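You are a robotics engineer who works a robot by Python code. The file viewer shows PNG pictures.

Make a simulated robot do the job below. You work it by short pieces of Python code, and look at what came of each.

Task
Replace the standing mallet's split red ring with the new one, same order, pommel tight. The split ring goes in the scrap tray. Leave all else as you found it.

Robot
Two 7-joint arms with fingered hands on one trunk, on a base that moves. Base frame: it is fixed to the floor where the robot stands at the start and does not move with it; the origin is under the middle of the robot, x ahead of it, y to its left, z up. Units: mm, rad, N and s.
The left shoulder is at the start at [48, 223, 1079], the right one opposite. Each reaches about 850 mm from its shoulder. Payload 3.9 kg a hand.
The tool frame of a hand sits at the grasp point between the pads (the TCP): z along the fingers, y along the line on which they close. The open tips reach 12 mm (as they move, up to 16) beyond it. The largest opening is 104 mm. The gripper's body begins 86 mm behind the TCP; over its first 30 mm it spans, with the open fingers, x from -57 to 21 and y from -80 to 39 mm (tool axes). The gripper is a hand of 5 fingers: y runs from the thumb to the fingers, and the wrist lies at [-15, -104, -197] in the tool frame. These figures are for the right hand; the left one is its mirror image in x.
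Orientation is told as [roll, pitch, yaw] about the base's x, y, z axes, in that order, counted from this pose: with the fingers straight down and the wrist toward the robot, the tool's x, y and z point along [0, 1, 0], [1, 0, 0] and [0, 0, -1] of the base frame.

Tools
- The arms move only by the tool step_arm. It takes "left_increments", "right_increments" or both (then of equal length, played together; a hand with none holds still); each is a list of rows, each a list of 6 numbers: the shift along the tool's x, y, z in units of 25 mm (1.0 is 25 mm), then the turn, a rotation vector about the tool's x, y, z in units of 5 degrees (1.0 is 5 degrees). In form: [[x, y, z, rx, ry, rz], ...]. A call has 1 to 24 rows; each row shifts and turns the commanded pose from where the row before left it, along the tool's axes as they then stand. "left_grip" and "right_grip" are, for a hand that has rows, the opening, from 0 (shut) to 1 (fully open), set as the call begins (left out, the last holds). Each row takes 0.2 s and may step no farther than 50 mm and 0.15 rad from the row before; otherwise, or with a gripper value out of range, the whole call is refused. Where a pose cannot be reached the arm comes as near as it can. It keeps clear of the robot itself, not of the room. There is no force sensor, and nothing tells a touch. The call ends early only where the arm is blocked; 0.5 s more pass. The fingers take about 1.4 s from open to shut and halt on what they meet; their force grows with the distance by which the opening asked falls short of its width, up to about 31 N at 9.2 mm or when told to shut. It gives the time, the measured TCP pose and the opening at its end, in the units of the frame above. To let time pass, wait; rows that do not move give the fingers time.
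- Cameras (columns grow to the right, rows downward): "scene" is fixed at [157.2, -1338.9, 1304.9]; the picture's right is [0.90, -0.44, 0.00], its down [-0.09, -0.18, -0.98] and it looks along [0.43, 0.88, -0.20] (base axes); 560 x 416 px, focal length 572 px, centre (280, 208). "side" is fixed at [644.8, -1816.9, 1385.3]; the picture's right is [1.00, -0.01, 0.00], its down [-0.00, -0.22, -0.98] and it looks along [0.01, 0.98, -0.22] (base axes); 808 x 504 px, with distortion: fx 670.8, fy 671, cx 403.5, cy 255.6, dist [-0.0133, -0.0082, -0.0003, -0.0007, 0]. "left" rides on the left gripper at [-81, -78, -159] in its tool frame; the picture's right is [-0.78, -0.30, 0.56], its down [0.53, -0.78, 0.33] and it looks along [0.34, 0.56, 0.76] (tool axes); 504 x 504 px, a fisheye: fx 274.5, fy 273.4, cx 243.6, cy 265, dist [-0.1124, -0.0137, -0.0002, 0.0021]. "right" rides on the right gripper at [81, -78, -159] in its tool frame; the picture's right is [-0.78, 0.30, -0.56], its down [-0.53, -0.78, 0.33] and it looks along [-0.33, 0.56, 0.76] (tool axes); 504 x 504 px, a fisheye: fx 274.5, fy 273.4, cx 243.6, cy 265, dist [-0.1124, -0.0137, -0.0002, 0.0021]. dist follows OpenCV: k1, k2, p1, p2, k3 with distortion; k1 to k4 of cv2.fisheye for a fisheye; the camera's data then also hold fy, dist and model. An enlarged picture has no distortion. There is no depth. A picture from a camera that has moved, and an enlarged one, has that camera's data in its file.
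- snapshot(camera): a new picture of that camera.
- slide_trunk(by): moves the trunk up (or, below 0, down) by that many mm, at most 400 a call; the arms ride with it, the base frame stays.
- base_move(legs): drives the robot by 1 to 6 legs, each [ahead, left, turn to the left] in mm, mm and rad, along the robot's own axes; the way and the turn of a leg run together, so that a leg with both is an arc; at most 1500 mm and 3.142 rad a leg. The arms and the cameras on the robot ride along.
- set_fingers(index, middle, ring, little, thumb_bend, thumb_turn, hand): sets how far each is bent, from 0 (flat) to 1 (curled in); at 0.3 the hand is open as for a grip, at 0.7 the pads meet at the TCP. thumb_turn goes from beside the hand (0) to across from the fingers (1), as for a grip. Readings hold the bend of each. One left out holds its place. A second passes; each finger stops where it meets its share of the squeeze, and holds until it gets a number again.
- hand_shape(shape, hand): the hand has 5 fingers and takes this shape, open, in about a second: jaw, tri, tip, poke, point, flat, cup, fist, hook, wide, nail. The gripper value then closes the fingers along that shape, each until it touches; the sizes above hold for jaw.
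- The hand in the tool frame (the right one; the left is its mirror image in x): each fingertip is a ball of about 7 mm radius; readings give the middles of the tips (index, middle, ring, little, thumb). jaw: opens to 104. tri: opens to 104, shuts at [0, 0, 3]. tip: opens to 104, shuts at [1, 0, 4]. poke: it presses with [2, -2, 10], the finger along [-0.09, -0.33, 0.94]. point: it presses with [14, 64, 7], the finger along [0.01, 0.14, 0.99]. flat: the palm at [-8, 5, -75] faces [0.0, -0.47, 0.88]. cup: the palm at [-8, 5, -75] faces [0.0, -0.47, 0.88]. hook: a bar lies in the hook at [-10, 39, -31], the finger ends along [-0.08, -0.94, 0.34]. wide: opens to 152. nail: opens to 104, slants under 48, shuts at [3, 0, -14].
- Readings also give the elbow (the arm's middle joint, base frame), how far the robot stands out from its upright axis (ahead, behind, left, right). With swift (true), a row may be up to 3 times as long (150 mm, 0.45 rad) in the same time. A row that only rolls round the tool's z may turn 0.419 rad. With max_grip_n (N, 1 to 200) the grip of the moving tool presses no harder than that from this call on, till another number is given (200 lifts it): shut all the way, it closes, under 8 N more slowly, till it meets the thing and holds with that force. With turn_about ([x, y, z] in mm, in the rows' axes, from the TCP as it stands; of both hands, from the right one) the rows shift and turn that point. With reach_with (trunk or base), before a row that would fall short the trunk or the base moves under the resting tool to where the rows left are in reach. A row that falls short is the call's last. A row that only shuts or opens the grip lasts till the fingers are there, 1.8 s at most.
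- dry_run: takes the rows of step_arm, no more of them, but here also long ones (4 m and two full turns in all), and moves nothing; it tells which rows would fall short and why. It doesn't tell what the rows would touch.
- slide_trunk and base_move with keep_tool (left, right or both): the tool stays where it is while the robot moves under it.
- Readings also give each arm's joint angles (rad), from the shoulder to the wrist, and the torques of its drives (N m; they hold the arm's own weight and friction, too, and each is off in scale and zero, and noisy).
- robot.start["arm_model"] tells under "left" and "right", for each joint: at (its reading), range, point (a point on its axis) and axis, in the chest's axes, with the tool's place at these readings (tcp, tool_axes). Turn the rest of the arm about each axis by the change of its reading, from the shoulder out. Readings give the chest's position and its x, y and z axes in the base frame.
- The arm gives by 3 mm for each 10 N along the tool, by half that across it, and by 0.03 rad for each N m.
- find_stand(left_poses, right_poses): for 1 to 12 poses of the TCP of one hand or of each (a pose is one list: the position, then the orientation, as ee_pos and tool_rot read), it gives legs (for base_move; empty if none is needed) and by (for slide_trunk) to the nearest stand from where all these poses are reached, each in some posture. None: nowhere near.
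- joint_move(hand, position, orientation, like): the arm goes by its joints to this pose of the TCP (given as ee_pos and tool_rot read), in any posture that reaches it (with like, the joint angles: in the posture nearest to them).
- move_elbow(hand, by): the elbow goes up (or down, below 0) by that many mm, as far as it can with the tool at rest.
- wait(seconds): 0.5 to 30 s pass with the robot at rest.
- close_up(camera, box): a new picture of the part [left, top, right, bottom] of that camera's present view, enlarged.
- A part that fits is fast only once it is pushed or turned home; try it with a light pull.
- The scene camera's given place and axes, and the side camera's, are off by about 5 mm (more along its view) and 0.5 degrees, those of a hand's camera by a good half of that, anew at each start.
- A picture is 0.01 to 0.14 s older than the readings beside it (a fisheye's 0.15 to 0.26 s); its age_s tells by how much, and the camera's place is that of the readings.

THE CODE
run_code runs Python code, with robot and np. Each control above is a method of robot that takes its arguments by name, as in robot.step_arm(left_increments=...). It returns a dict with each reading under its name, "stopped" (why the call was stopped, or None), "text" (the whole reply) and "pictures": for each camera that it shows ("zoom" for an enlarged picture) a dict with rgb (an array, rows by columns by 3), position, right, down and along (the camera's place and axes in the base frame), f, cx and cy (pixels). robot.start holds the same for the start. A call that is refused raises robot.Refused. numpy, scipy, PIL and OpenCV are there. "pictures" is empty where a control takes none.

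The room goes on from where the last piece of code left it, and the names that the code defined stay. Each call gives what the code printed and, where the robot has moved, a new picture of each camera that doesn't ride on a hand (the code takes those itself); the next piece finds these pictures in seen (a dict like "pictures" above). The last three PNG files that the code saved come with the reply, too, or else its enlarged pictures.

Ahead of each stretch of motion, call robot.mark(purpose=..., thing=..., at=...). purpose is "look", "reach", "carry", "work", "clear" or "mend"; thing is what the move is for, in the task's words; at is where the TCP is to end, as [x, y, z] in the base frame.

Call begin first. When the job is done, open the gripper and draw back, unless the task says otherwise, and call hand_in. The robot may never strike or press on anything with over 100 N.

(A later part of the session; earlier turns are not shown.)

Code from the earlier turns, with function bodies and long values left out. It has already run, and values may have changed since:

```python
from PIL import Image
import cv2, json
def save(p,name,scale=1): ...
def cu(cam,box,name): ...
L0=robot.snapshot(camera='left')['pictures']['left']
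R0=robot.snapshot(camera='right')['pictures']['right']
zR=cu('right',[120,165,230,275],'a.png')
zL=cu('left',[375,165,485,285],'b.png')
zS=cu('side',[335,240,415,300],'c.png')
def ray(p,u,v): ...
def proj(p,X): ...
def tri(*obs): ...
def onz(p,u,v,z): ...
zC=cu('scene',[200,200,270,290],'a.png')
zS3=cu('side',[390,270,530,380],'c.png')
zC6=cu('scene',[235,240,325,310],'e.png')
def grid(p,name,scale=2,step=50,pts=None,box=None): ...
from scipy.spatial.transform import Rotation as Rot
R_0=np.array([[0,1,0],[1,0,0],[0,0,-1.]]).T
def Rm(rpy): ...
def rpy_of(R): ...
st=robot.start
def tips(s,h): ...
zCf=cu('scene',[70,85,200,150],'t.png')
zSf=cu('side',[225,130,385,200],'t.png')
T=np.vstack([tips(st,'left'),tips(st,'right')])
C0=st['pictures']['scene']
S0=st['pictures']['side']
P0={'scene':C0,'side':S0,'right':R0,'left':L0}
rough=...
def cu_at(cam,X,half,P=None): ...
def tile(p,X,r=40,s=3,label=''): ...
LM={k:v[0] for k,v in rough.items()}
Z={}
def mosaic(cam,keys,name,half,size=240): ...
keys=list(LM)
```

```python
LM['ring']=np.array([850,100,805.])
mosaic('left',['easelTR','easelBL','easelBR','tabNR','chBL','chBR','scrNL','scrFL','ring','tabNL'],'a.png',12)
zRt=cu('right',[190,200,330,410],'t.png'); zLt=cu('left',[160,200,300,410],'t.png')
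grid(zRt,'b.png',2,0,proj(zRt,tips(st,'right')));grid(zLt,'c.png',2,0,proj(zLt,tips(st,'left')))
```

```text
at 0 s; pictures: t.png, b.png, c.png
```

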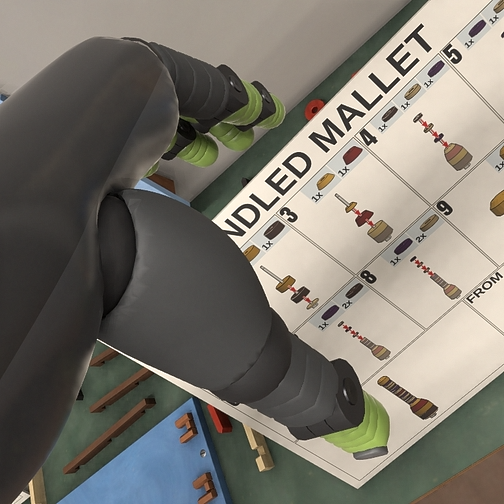

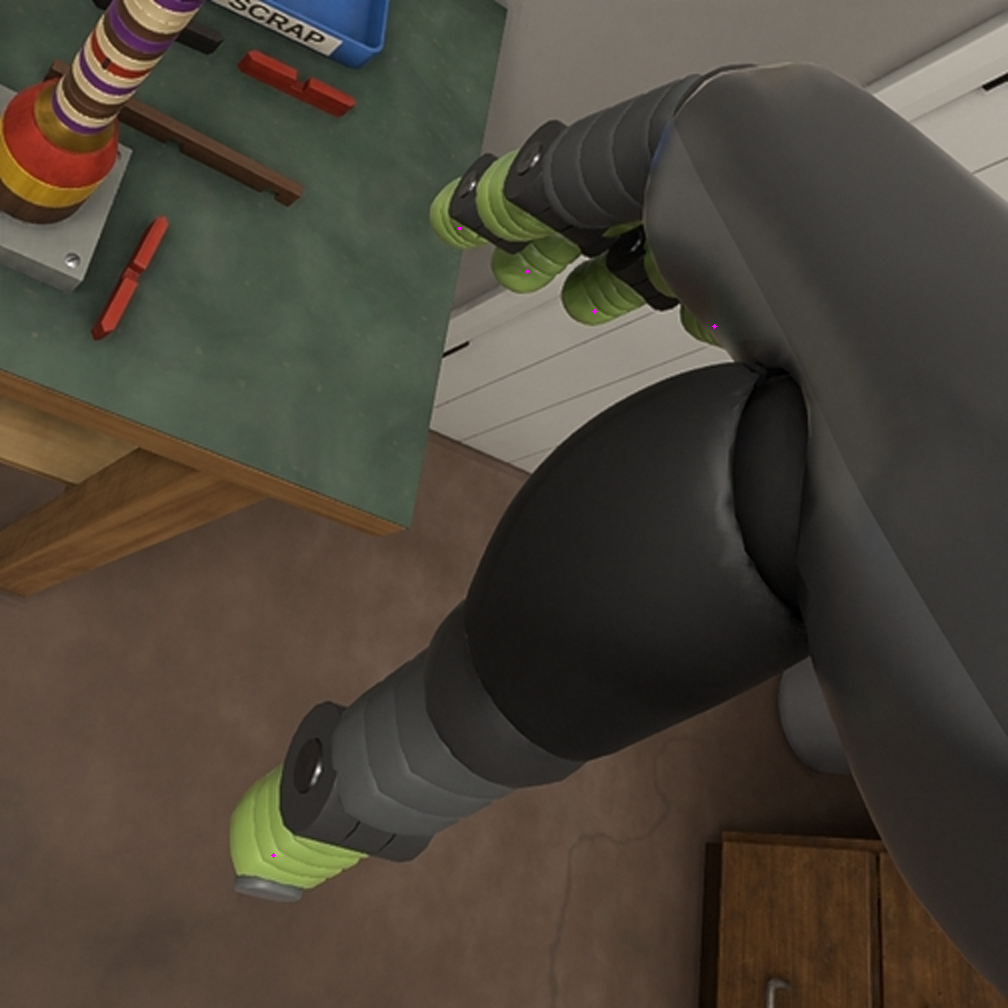

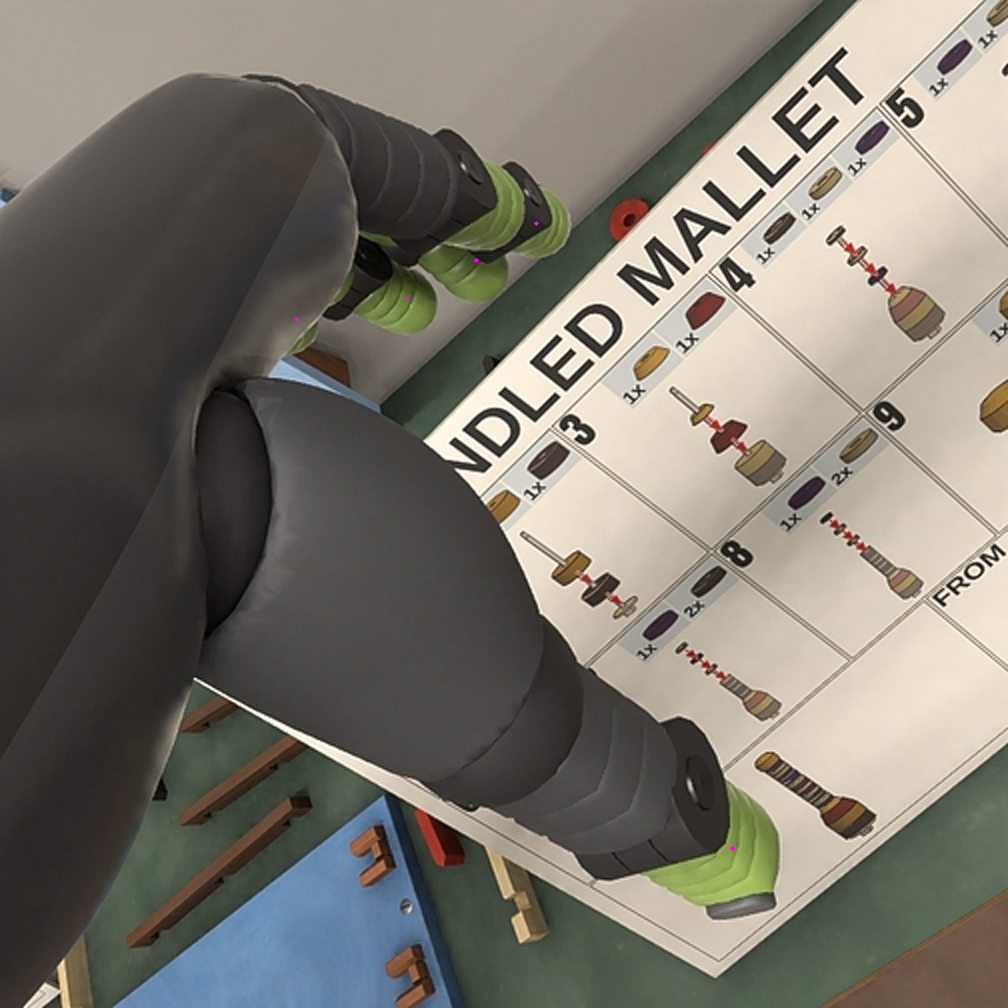

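View /workdir/runs/start0/a.png

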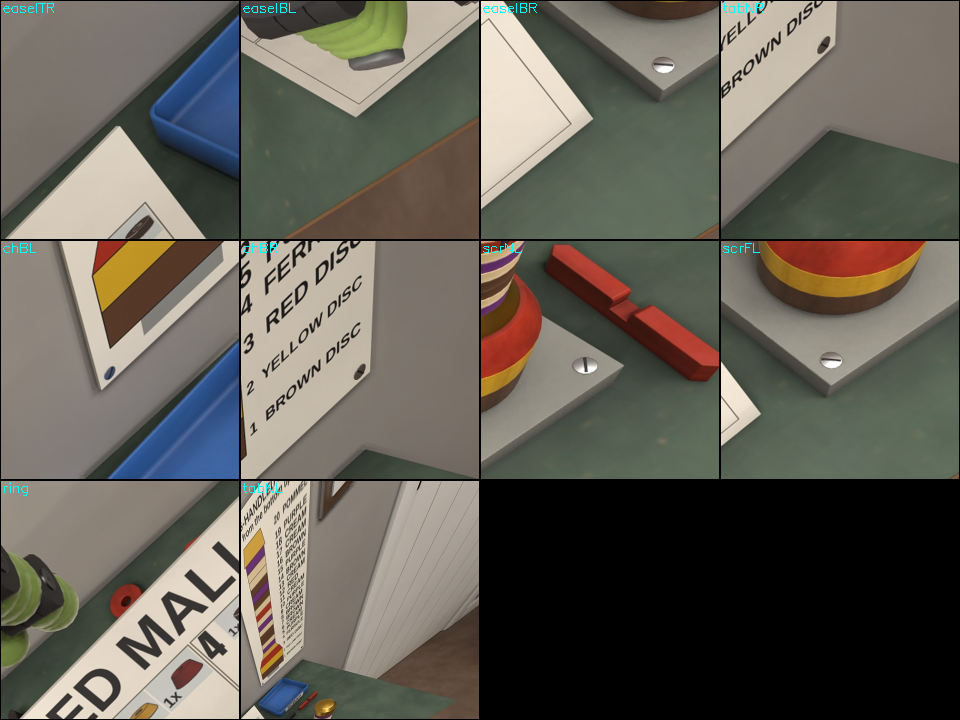

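```python
from scipy.optimize import least_squares
OBS=[]  # (cam, pic, u, v, landmark or 3d, sigma_px)
def add(cam,p,u,v,k,s=1.0): OBS.append((cam,p,u,v,k,s))
for cam,d in {
'scene':dict(easelTL=(106.5,109),easelTR=(345,115),easelBL=(579.5,112.5),easelBR=(821,120),tabNR=(101,362),tabNL=(331,372),chTL=(595,362),chTR=(835,365.5),chBL=(113,616),chBR=(352.5,622),scrNL=(578,596.5),scrFL=(820,596)),
'side':dict(easelTL=(121.5,123),easelTR=(371.5,121.5),easelBL=(614,127),tabNR=(139,363),tabNL=(369,366),chTL=(620,357),chTR=(858,355),chBL=(152.5,621),chBR=(379.5,621),scrNL=(614,607),scrFL=(854,607.5)),
'right':dict(easelTR=(369,131),easelBR=(850,122),tabNR=(125,360),tabNL=(366,357),chTL=(591,375.5),chTR=(831.5,373.5),chBL=(121.5,602.5),chBR=(366,609),scrNL=(606,599),scrFL=(848,601),easelTL=(72,128)),
'left':dict(easelTR=(119,127),easelBL=(356,117),easelBR=(593,119),tabNR=(830,130),chBL=(110,373),chBR=(360,372),scrNL=(585,365.5),scrFL=(831,360),ring=(126.5,601))}.items():
    for k,(u,v) in d.items(): add(cam,Z[cam,k],u,v,k,1.5 if not (cam=='right' and k=='easelTL') else 3)
add('scene',zC6,225,128,'ring');add('side',zS3,427,145,'ring')
TL=tips(st,'left');TR=tips(st,'right')
for (u,v),X in zip([(60,298),(281.5,280),(379,245),(377.5,293),(497,276)],[TR[4],TL[4],TR[3],TR[2],TL[0]]): add('scene',zCf,u,v,X,3)
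for (u,v),X in zip([(50.5,332.5),(492,304),(299,294),(311,338.5),(712.5,306)],[TR[4],TL[4],TR[3],TR[2],TL[0]]): add('side',zSf,u,v,X,3)
for (u,v),X in zip([(231.5,106),(261.5,131),(297,146),(139,420)],[TR[0],TR[1],TR[2],TR[4]]): add('right',zRt,u,v,X,4)
for (u,v),X in zip([(269,110.5),(238,135.5),(202.5,150.5),(366,426)],[TL[0],TL[1],TL[2],TL[4]]): add('left',zLt,u,v,X,4)
CAMS=['scene','side','right','left']
CAL={c:np.zeros(6) for c in CAMS}
def corr(p,cam,x=None):
    x=CAL[cam] if x is None else x
    B=np.array([p['right'],p['down'],p['along']],float).T
    U,_,Vt=np.linalg.svd(B); B=U@Vt
    B2=B@Rot.from_rotvec(x[:3]).as_matrix()
    q=dict(p); q['right'],q['down'],q['along']=B2.T; q['position']=np.array(p['position'])+B@x[3:]
    return q
def bundle(extra=None,verbose=True):
    names=sorted({o[4] for o in OBS if isinstance(o[4],str)})
    x0=np.concatenate([CAL[c] for c in CAMS]+[LM[n] for n in names])
    def res(x):
        r=[]; L={n:x[24+3*i:27+3*i] for i,n in enumerate(names)}
        for cam,p,u,v,k,s in OBS:
            i=CAMS.index(cam); X=L[k] if isinstance(k,str) else k
            r+=list((proj(corr(p,cam,x[6*i:6*i+6]),X)-[u,v])/s)
        for i,c in enumerate(CAMS):
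            a,t=(0.007,np.array([4,4,8])) if i<2 else (0.004,np.array([2,2,3]))
            r+=list(x[6*i:6*i+3]/a)+list(x[6*i+3:6*i+6]/t)
        if extra: r+=list(extra(L))
        return np.array(r)
    s=least_squares(res,x0,x_scale=np.r_[np.tile([.001]*3+[1]*3,4),np.ones(3*len(names))],loss='soft_l1')
    for i,c in enumerate(CAMS): CAL[c]=s.x[6*i:6*i+6]
    for i,n in enumerate(names): LM[n]=s.x[24+3*i:27+3*i]
    if verbose:
        for c in CAMS: print(c,np.degrees(CAL[c][:3]).round(2),CAL[c][3:].round(1))
        for n in names: print(n,LM[n].round(1))
        r=s.fun[:2*len(OBS)].reshape(-1,2)
        print('rms',r.std(),[(o[0],o[4] if isinstance(o[4],str) else 'tip',q.round(1)) for o,q in zip(OBS,r) if abs(q).max()>1.2])
ex=lambda L:[(L['chTL'][2]-L['chTR'][2])/.5,(L['chBL'][2]-L['chBR'][2])/.5,*((L['chTL'][:2]-L['chBL'][:2])/.5),*((L['chTR'][:2]-L['chBR'][:2])/.5),(L['tabNR'][2]-L['tabNL'][2])/.5,(L['scrNL'][2]-L['scrFL'][2])/.3,(L['easelTL'][2]-L['easelTR'][2])/.5,(L['easelBL'][2]-L['easelBR'][2])/.5]
bundle(ex)
c=corr
print('pommel top',tri((c(zC,'scene'),268,55),(c(zS,'side'),376,58),(c(zR,'right'),348,138),(c(zL,'left'),241,383)))
```

```text
scene [-0.32  0.31 -0.55] [-0.1 -4.2 -5.1]
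side [-0.06 -0.16  0.12] [-0.2 -0.9 -0.9]
right [-0.2  -0.18  0.15] [ 0.2  1.  -2.8]
left [ 0.04 -0.03  0.08] [ 0.1 -0.9 -1.6]
chBL [ 933.5 -298.1  867.6]
chBR [ 962.5 -489.5  867.6]
chTL [ 933.5 -298.1 1273.4]
chTR [ 962.5 -489.6 1273.3]
easelBL [443.2 207.1 806.4]
easelBR [ 538.4 -200.3  806.4]
easelTL [ 588.4  240.3 1065.8]
easelTR [ 683.7 -165.8 1065.9]
ring [844.4  93.3 809.1]
scrFL [ 542.7 -235.1  823.2]
scrNL [ 553.3 -306.   823.1]
tabNL [ 528.  -566.4  800.3]
tabNR [ 967.9 -499.3  800.5]
rms 0.3335909679229804 []
pommel top (array([ 582.7, -263.9, 1052.2]), [1.4, 0.9, 2.4, 0.3])
at 0 s; pictures: none, as the robot has not moved
```

```python
ZT=800.4
def ortho(p,x0,x1,y0,y1,z,s=1.5):
    xs=np.arange(x1,x0,-1/s); ys=np.arange(y1,y0,-1/s)
    X,Y=np.meshgrid(xs,ys,indexing='ij')
    uv=proj(p,np.stack([X.ravel(),Y.ravel(),np.full(X.size,z)],1)).reshape(*X.shape,2).astype(np.float32)
    im=cv2.remap(p['rgb'],uv[...,0],uv[...,1],cv2.INTER_CUBIC).copy()
    for x in range(-(-x0//100)*100,x1,100):
        cv2.line(im,(0,int((x1-x)*s)),(im.shape[1],int((x1-x)*s)),(0,255,255),1); cv2.putText(im,'x%d'%x,(2,int((x1-x)*s)-2),0,.45,(0,255,255),1)
    for y in range(-(-y0//100)*100,y1,100):
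        cv2.line(im,(int((y1-y)*s),0),(int((y1-y)*s),im.shape[0]),(0,255,255),1); cv2.putText(im,'y%d'%y,(int((y1-y)*s)+2,12),0,.45,(0,255,255),1)
    return im
zSa=cu('side',[310,230,560,410],'t.png')
zRa=cu('right',[110,140,280,330],'t.png')
Image.fromarray(ortho(c(zSa,'side'),400,1000,-600,400,ZT,1.2)).save('a.png')
Image.fromarray(ortho(c(zRa,'right'),400,1000,-600,0,ZT,1.5)).save('b.png')
zSb=cu('side',[0,300,480,504],'c.png')
q=c(zC6,'scene')
print('red piece by ring',onz(q,279,186,ZT),onz(q,363,233,ZT), 'cream', onz(q,262,288,ZT),onz(q,49,137,ZT))
q=c(zS3,'side')
print('red piece by ring',onz(q,450,225,ZT), 'cream', onz(q,340,251,ZT),'black',onz(q,245,105,ZT),onz(q,364,104,ZT))
```

```text
red piece by ring [840.7  26.4 800.4] [845.6 -49.5 800.4] cream [772.4 -94.8 800.4] [771.4 141.7 800.4]
red piece by ring [844.8 -45.2 800.4] cream [775.1 -92.5 800.4] black [732.1 218.3 800.4] [813.9 219.3 800.4]
at 0 s; pictures: a.png, b.png, c.png
```

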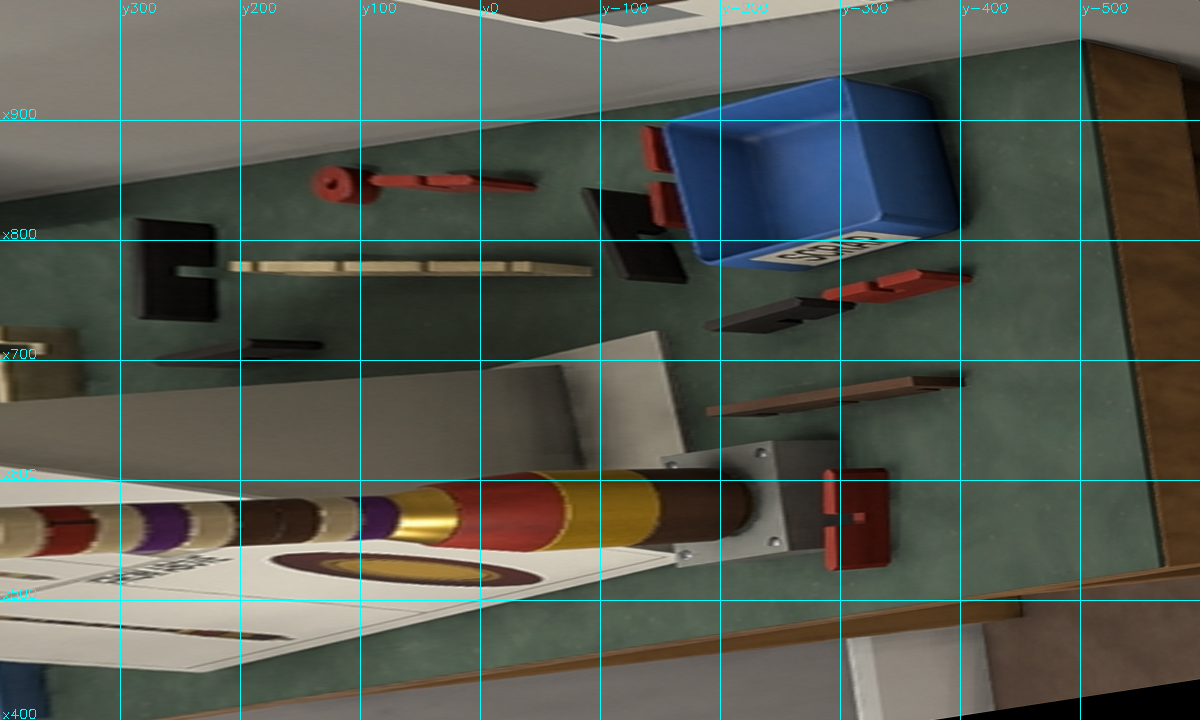

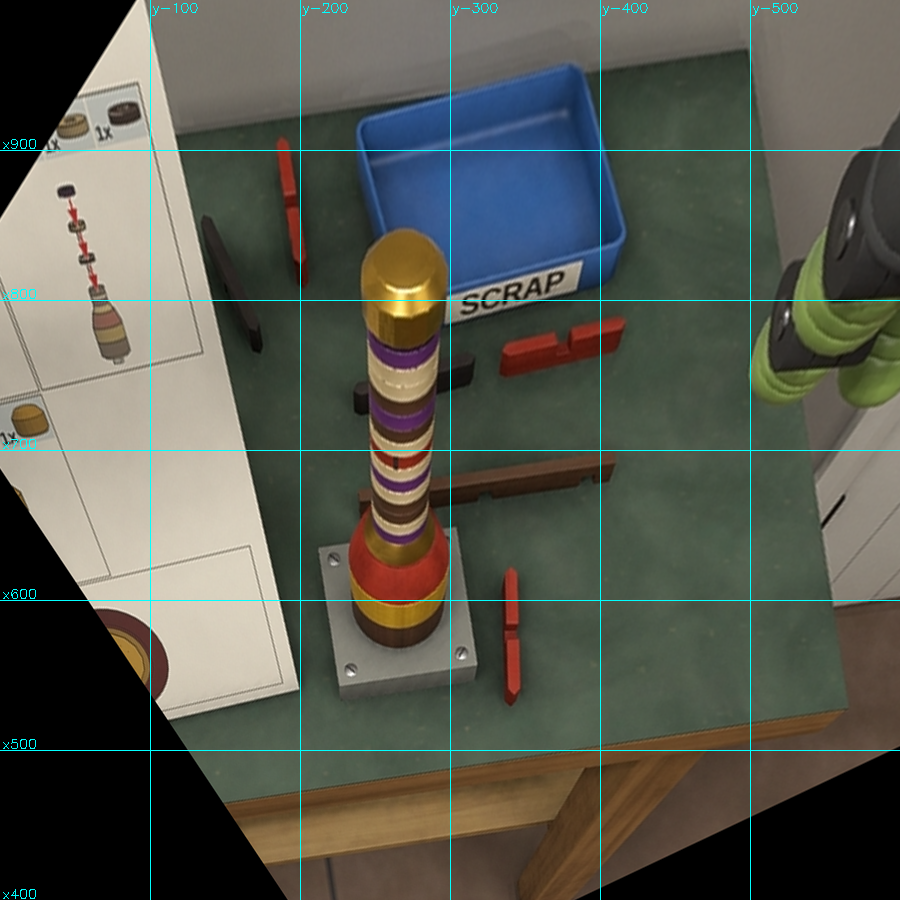

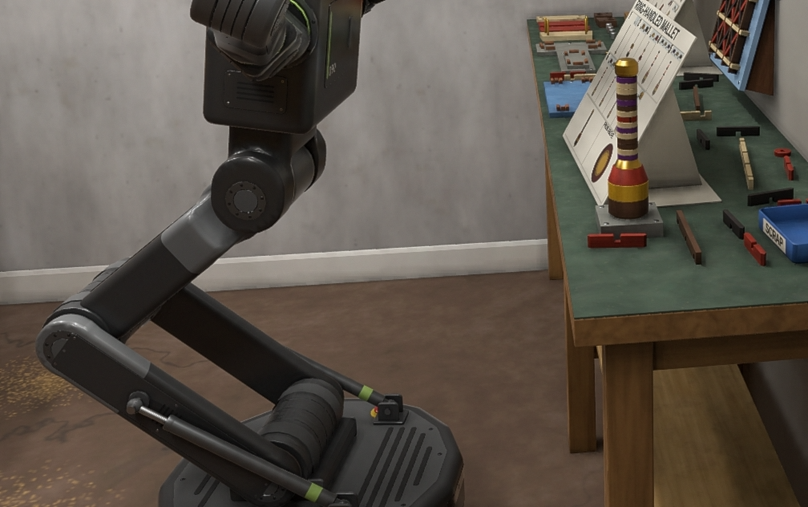

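```python
AM=st['arm_model']
def fk(h,q,cp,cA,joints=False):
    m=AM[h]; R=np.eye(3); t=np.zeros(3); P=[]; A=[]
    for i in range(7):
        p=R@np.array(m['point'][i])+t; a=R@np.array(m['axis'][i]); a/=np.linalg.norm(a)
        P.append(p); A.append(a)
        Ri=Rot.from_rotvec(a*(q[i]-m['at'][i])).as_matrix()
        R=Ri@R; t=Ri@(t-p)+p
    X=R@np.array(m['tcp'])+t; T=R@np.array(m['tool_axes']).T
    C=np.array(cA).T; cp=np.array(cp)
    if joints: return C@X+cp, C@T, np.array(P)@C.T+cp, np.array(A)@C.T
    return C@X+cp, C@T
print(fk('right',st['right_joint angles'],st['chest position'],st['chest axes'],True))
WN=np.radians(8.6); nW=np.array([np.cos(WN),np.sin(WN),0]); tW=np.array([-np.sin(WN),np.cos(WN),0])
def Rz(a): return Rot.from_euler('z',a,degrees=True).as_matrix()
def Rtool(yaw,tilt=0):  # tilt about tool y
    return Rz(yaw)@R_0@Rot.from_euler('y',tilt,degrees=True).as_matrix()
RING=np.array([844.4,93.3,805.]); AX=np.array([583.3,-264.8])
def pose(p,R): return [float(x) for x in list(p)+list(rpy_of(R))]
for name,h,yaw,tilt in [('L+','left',90,-22),('L-','left',-81,35),('R+','right',98,-35),('R-','right',-75,22)]:
    R=Rtool(yaw,tilt); print(name,'z axis',R[:,2].round(2))
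    r=robot.find_stand(**{h+'_poses':[pose(RING+[0,0,6],R),pose(RING+[-20,0,100],R)]})
    print(r['text'])
print(robot.find_stand(right_poses=[pose([*AX,1048],Rtool(y)) for y in (-60,0,60,120)])['text'])
```

```text
(array([ 344.71672654, -336.42989335, 1221.9912352 ]), array([[-5.04934963e-05,  1.00003276e+00, -1.39626410e-03],
       [ 1.00000520e+00,  3.15424247e-05, -1.02767143e-03],
       [-1.10642826e-03, -1.39717624e-03, -1.00003772e+00]]), array([[  47.76632   , -152.59372   , 1077.50558   ],
       [  47.7795545 , -222.0939    , 1077.47959394],
       [  75.1645135 , -312.6659125 , 1104.17049654],
       [ 146.54007509, -516.5744678 , 1183.52147339],
       [ 181.69788062, -474.42836548, 1265.64478426],
       [ 240.51441862, -351.214165  , 1419.3978901 ],
       [ 273.63179822, -351.22540399, 1375.46774924]]), array([[ 4.02599340e-05, -1.00000164e+00,  1.06599825e-05],
       [ 6.97942127e-01, -3.21810250e-05, -7.16178845e-01],
       [ 2.78732471e-01, -9.21159323e-01,  2.71675993e-01],
       [-8.84047145e-01, -1.35588058e-01,  4.47327556e-01],
       [ 2.86415416e-01,  5.99008627e-01,  7.47767410e-01],
       [-5.28718369e-01,  7.49715302e-01, -3.98044269e-01],
       [ 6.00780547e-01, -7.85096191e-04, -7.99435990e-01]]))
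L+ z axis [ 0.37 -0.   -0.93]
legs: [[225.0, -150.0, 0.0]]
by: 0.0
L- z axis [ 0.57  0.09 -0.82]
legs: [[150.0, 0.0, 0.0]]
by: -100.0
R+ z axis [ 0.57  0.08 -0.82]
legs: [[225.0, 150.0, 0.0]]
by: 0.0
R- z axis [ 0.36  0.1  -0.93]
legs: [[225.0, 225.0, 0.0]]
by: 0.0
legs: [[150.0, 0.0, 0.0]]
by: 0.0
at 0 s; pictures: scene, side
```

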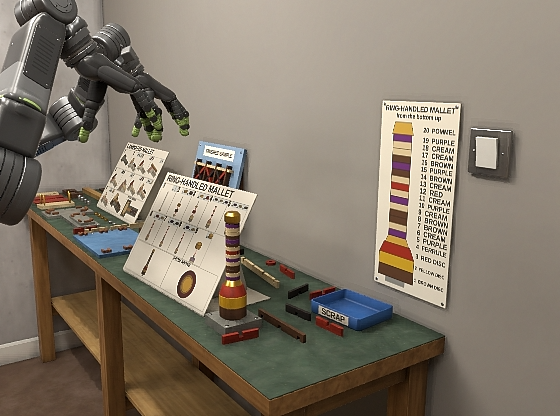

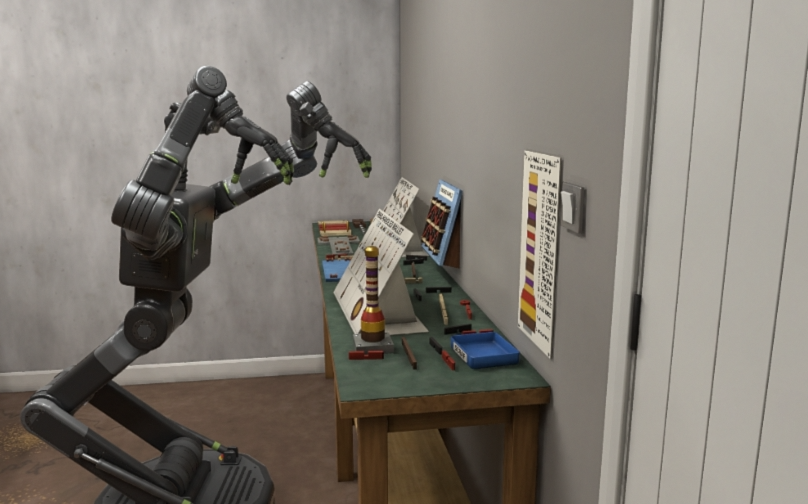

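```python
zRb=cu('right',[0,195,200,440],'t.png')
zLb=cu('left',[330,360,470,500],'t.png')
zCb=cu('scene',[0,180,320,416],'t.png')
grid(zRb,'a.png',2,50); grid(zLb,'b.png',2,50); grid(zCb,'c.png',2,50)
print({k:v for k,v in zRb.items() if k in('f','cx','cy')})
```

```text
{'f': 189.0, 'cx': 405.1, 'cy': 98.5}
at 0 s; pictures: a.png, b.png, c.png
```

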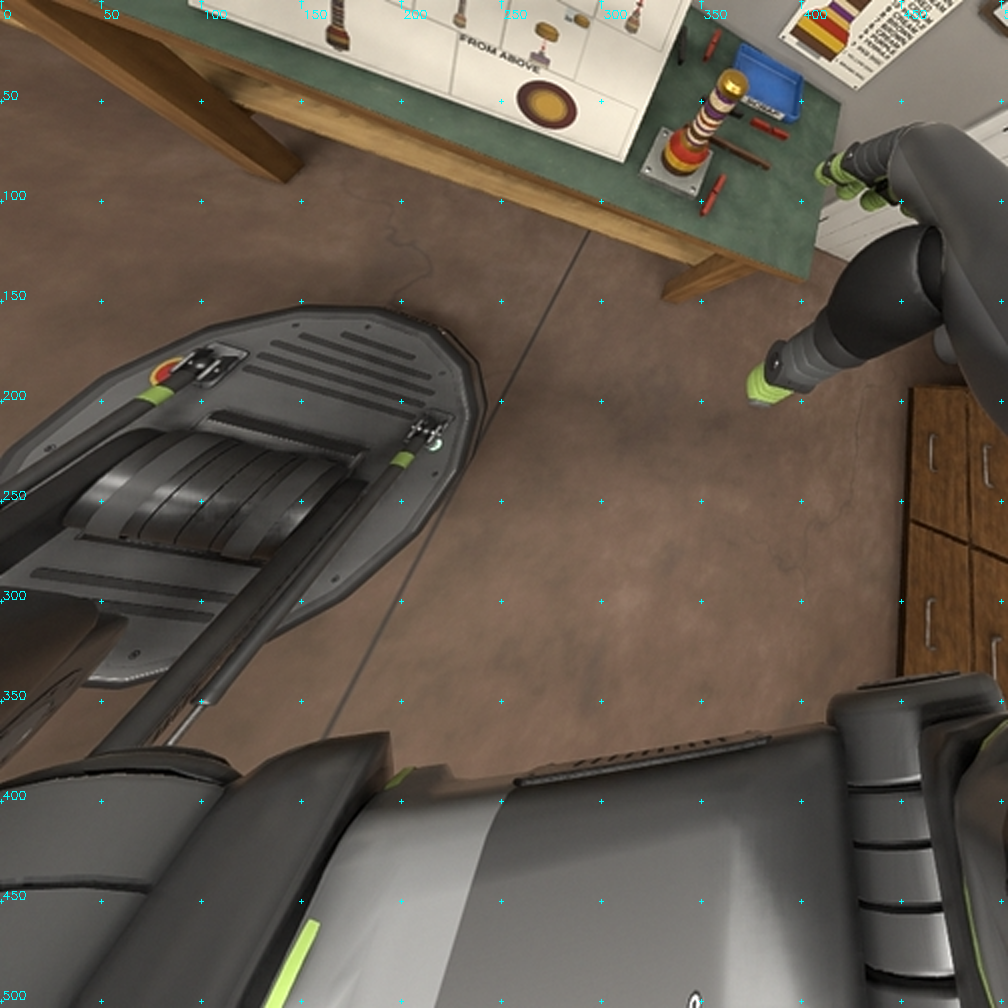

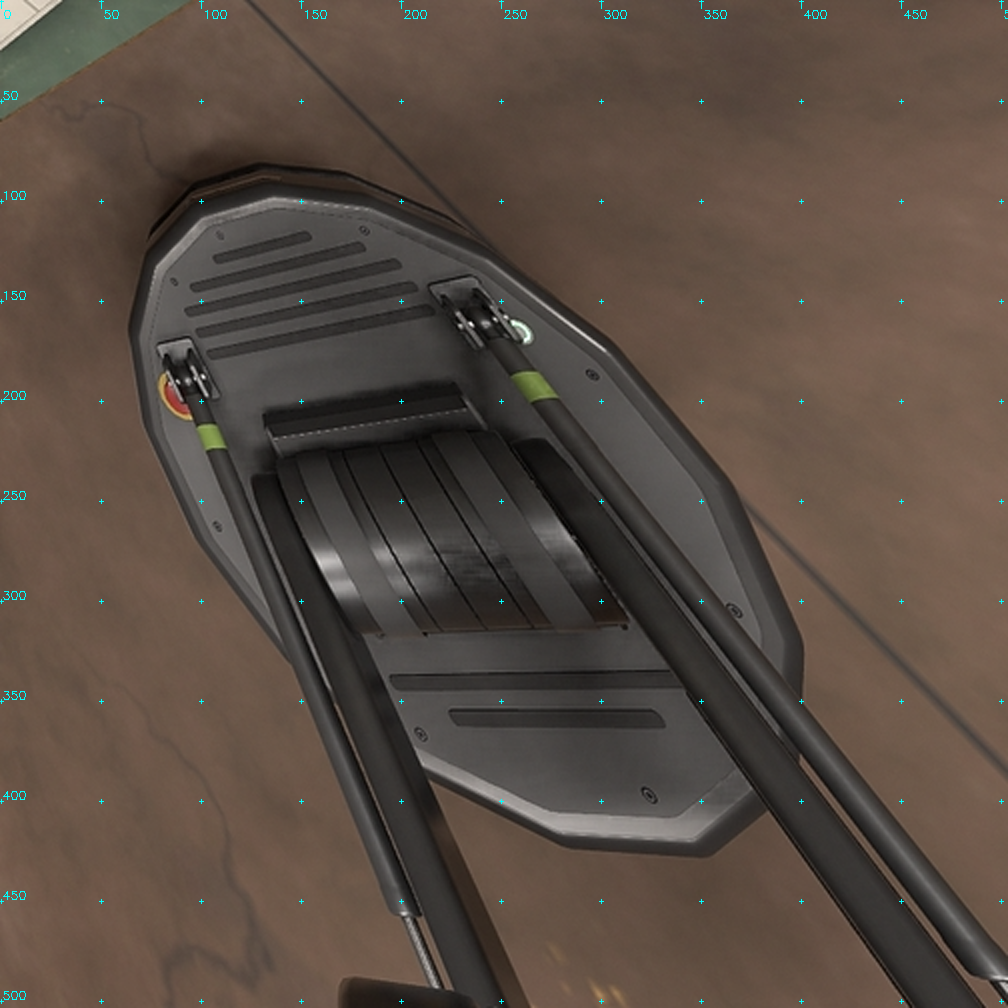

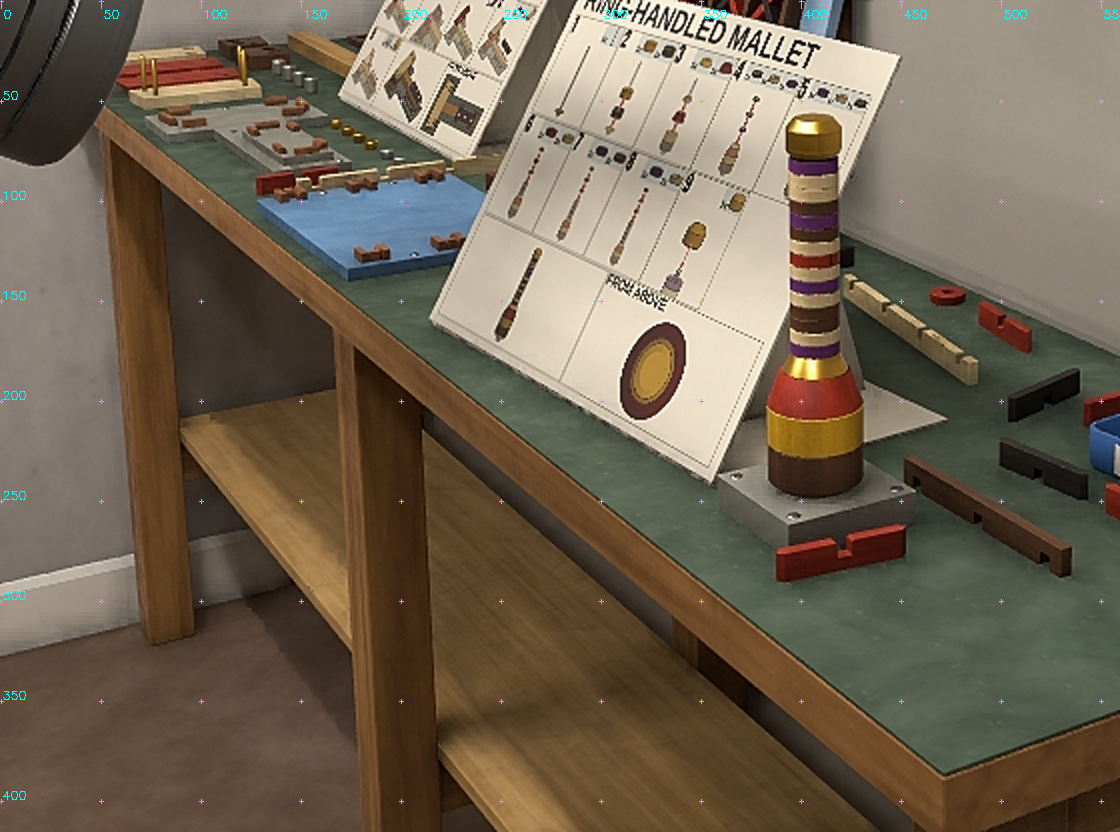

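```python
qR=c(zRb,'right'); qL=c(zLb,'left'); qC=c(zCb,'scene'); qS=c(zSb,'side')
print('base screws',tri((qR,183.5,163),(qL,109.5,117)),tri((qR,221,186),(qL,181.5,114.5)),tri((qR,147.5,162.5),(qL,86,140.5)))
zb=tri((qR,183.5,163),(qL,109.5,117))[0][2]
print('outline',[list(onz(qR,u,v,zb-10)[:2]) for u,v in [(100,162),(150,152),(195,155),(226,170),(241,195),(238,230),(210,268)]])
print('mid leg foot',onz(qR,143,91,0),onz(qR,151,82,0),'near leg foot',onz(qR,331,148,0),onz(qR,337,151,0))
# shelf front edge: plane through right cam and two pts, intersect with scene rays
o,d1=ray(qR,130,53); _,d2=ray(qR,345,132); nn=np.cross(d1,d2)
for uv in [(90,212),(175,310),(220,375)]:
    o2,d=ray(qC,*uv); print('shelf',(o2+d*((o-o2)@nn)/(d@nn)).round())
print('front edge',onz(qC,472,387,ZT),onz(qC,60,50,ZT))
```

```text
base screws (array([221. ,  35.8, 254.8]), [1.1, 1.1]) (array([ 190.7, -119.7,  255.4]), [0.7, 0.7]) (array([184.7, 125.4, 242.1]), [0.3, 0.3])
outline [[np.float64(144.3), np.float64(221.7)], [np.float64(216.9), np.float64(144.5)], [np.float64(257.6), np.float64(29.7)], [np.float64(246.6), np.float64(-94.0)], [np.float64(182.6), np.float64(-200.4)], [np.float64(72.3), np.float64(-269.2)], [np.float64(-50.0), np.float64(-262.4)]]
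mid leg foot [421.9 441.9  -0. ] [472.4 453.3   0. ] near leg foot [ 565.7 -473.7    0. ] [ 565.3 -519.6    0. ]
shelf [ 341. 1554.  261.]
shelf [442. 734. 310.]
shelf [488. 502. 266.]
front edge [ 527.9 -566.2  800.4] [ 280.5 1220.4  800.4]
at 0 s; pictures: none, as the robot has not moved
```

```python
zA=cu('scene',[0,0,200,150],'t.png'); zB=cu('side',[170,55,390,195],'t.png')
pts=[R0['position'],L0['position']]
for h in('left','right'):
    X,T_,P,A=fk(h,st[h+'_joint angles'],st['chest position'],st['chest axes'],True); pts+=list(P[[1,3,5,6]])
grid(c(zA,'scene'),'a.png',2,0,proj(c(zA,'scene'),np.array(pts))); grid(zB,'b.png',1.5,0,proj(c(zB,'side'),np.array(pts)))
print(zA['f'],zB['f'])
r=robot.dry_run(left_increments=[[0,2,0,0,0,0],[0,0,2,0,0,0]]); print(r)
```

```text
1584.9 2420.9
{'stopped': None, 'text': 'every row is in reach\nleft fingertips at the last pose, as now bent (base frame): [[611.0, -20.0, 1148.0], [612.0, -3.0, 1147.0], [613.0, 14.0, 1151.0], [610.0, 29.0, 1170.0], [494.0, -14.0, 1149.0]]', 'every row is in reach': '', 'left fingertips at the last pose, as now bent (base frame)': [[611.0, -20.0, 1148.0], [612.0, -3.0, 1147.0], [613.0, 14.0, 1151.0], [610.0, 29.0, 1170.0], [494.0, -14.0, 1149.0]], 'pictures': {}}
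at 0 s; pictures: scene, side, t.png, a.png, b.png
```

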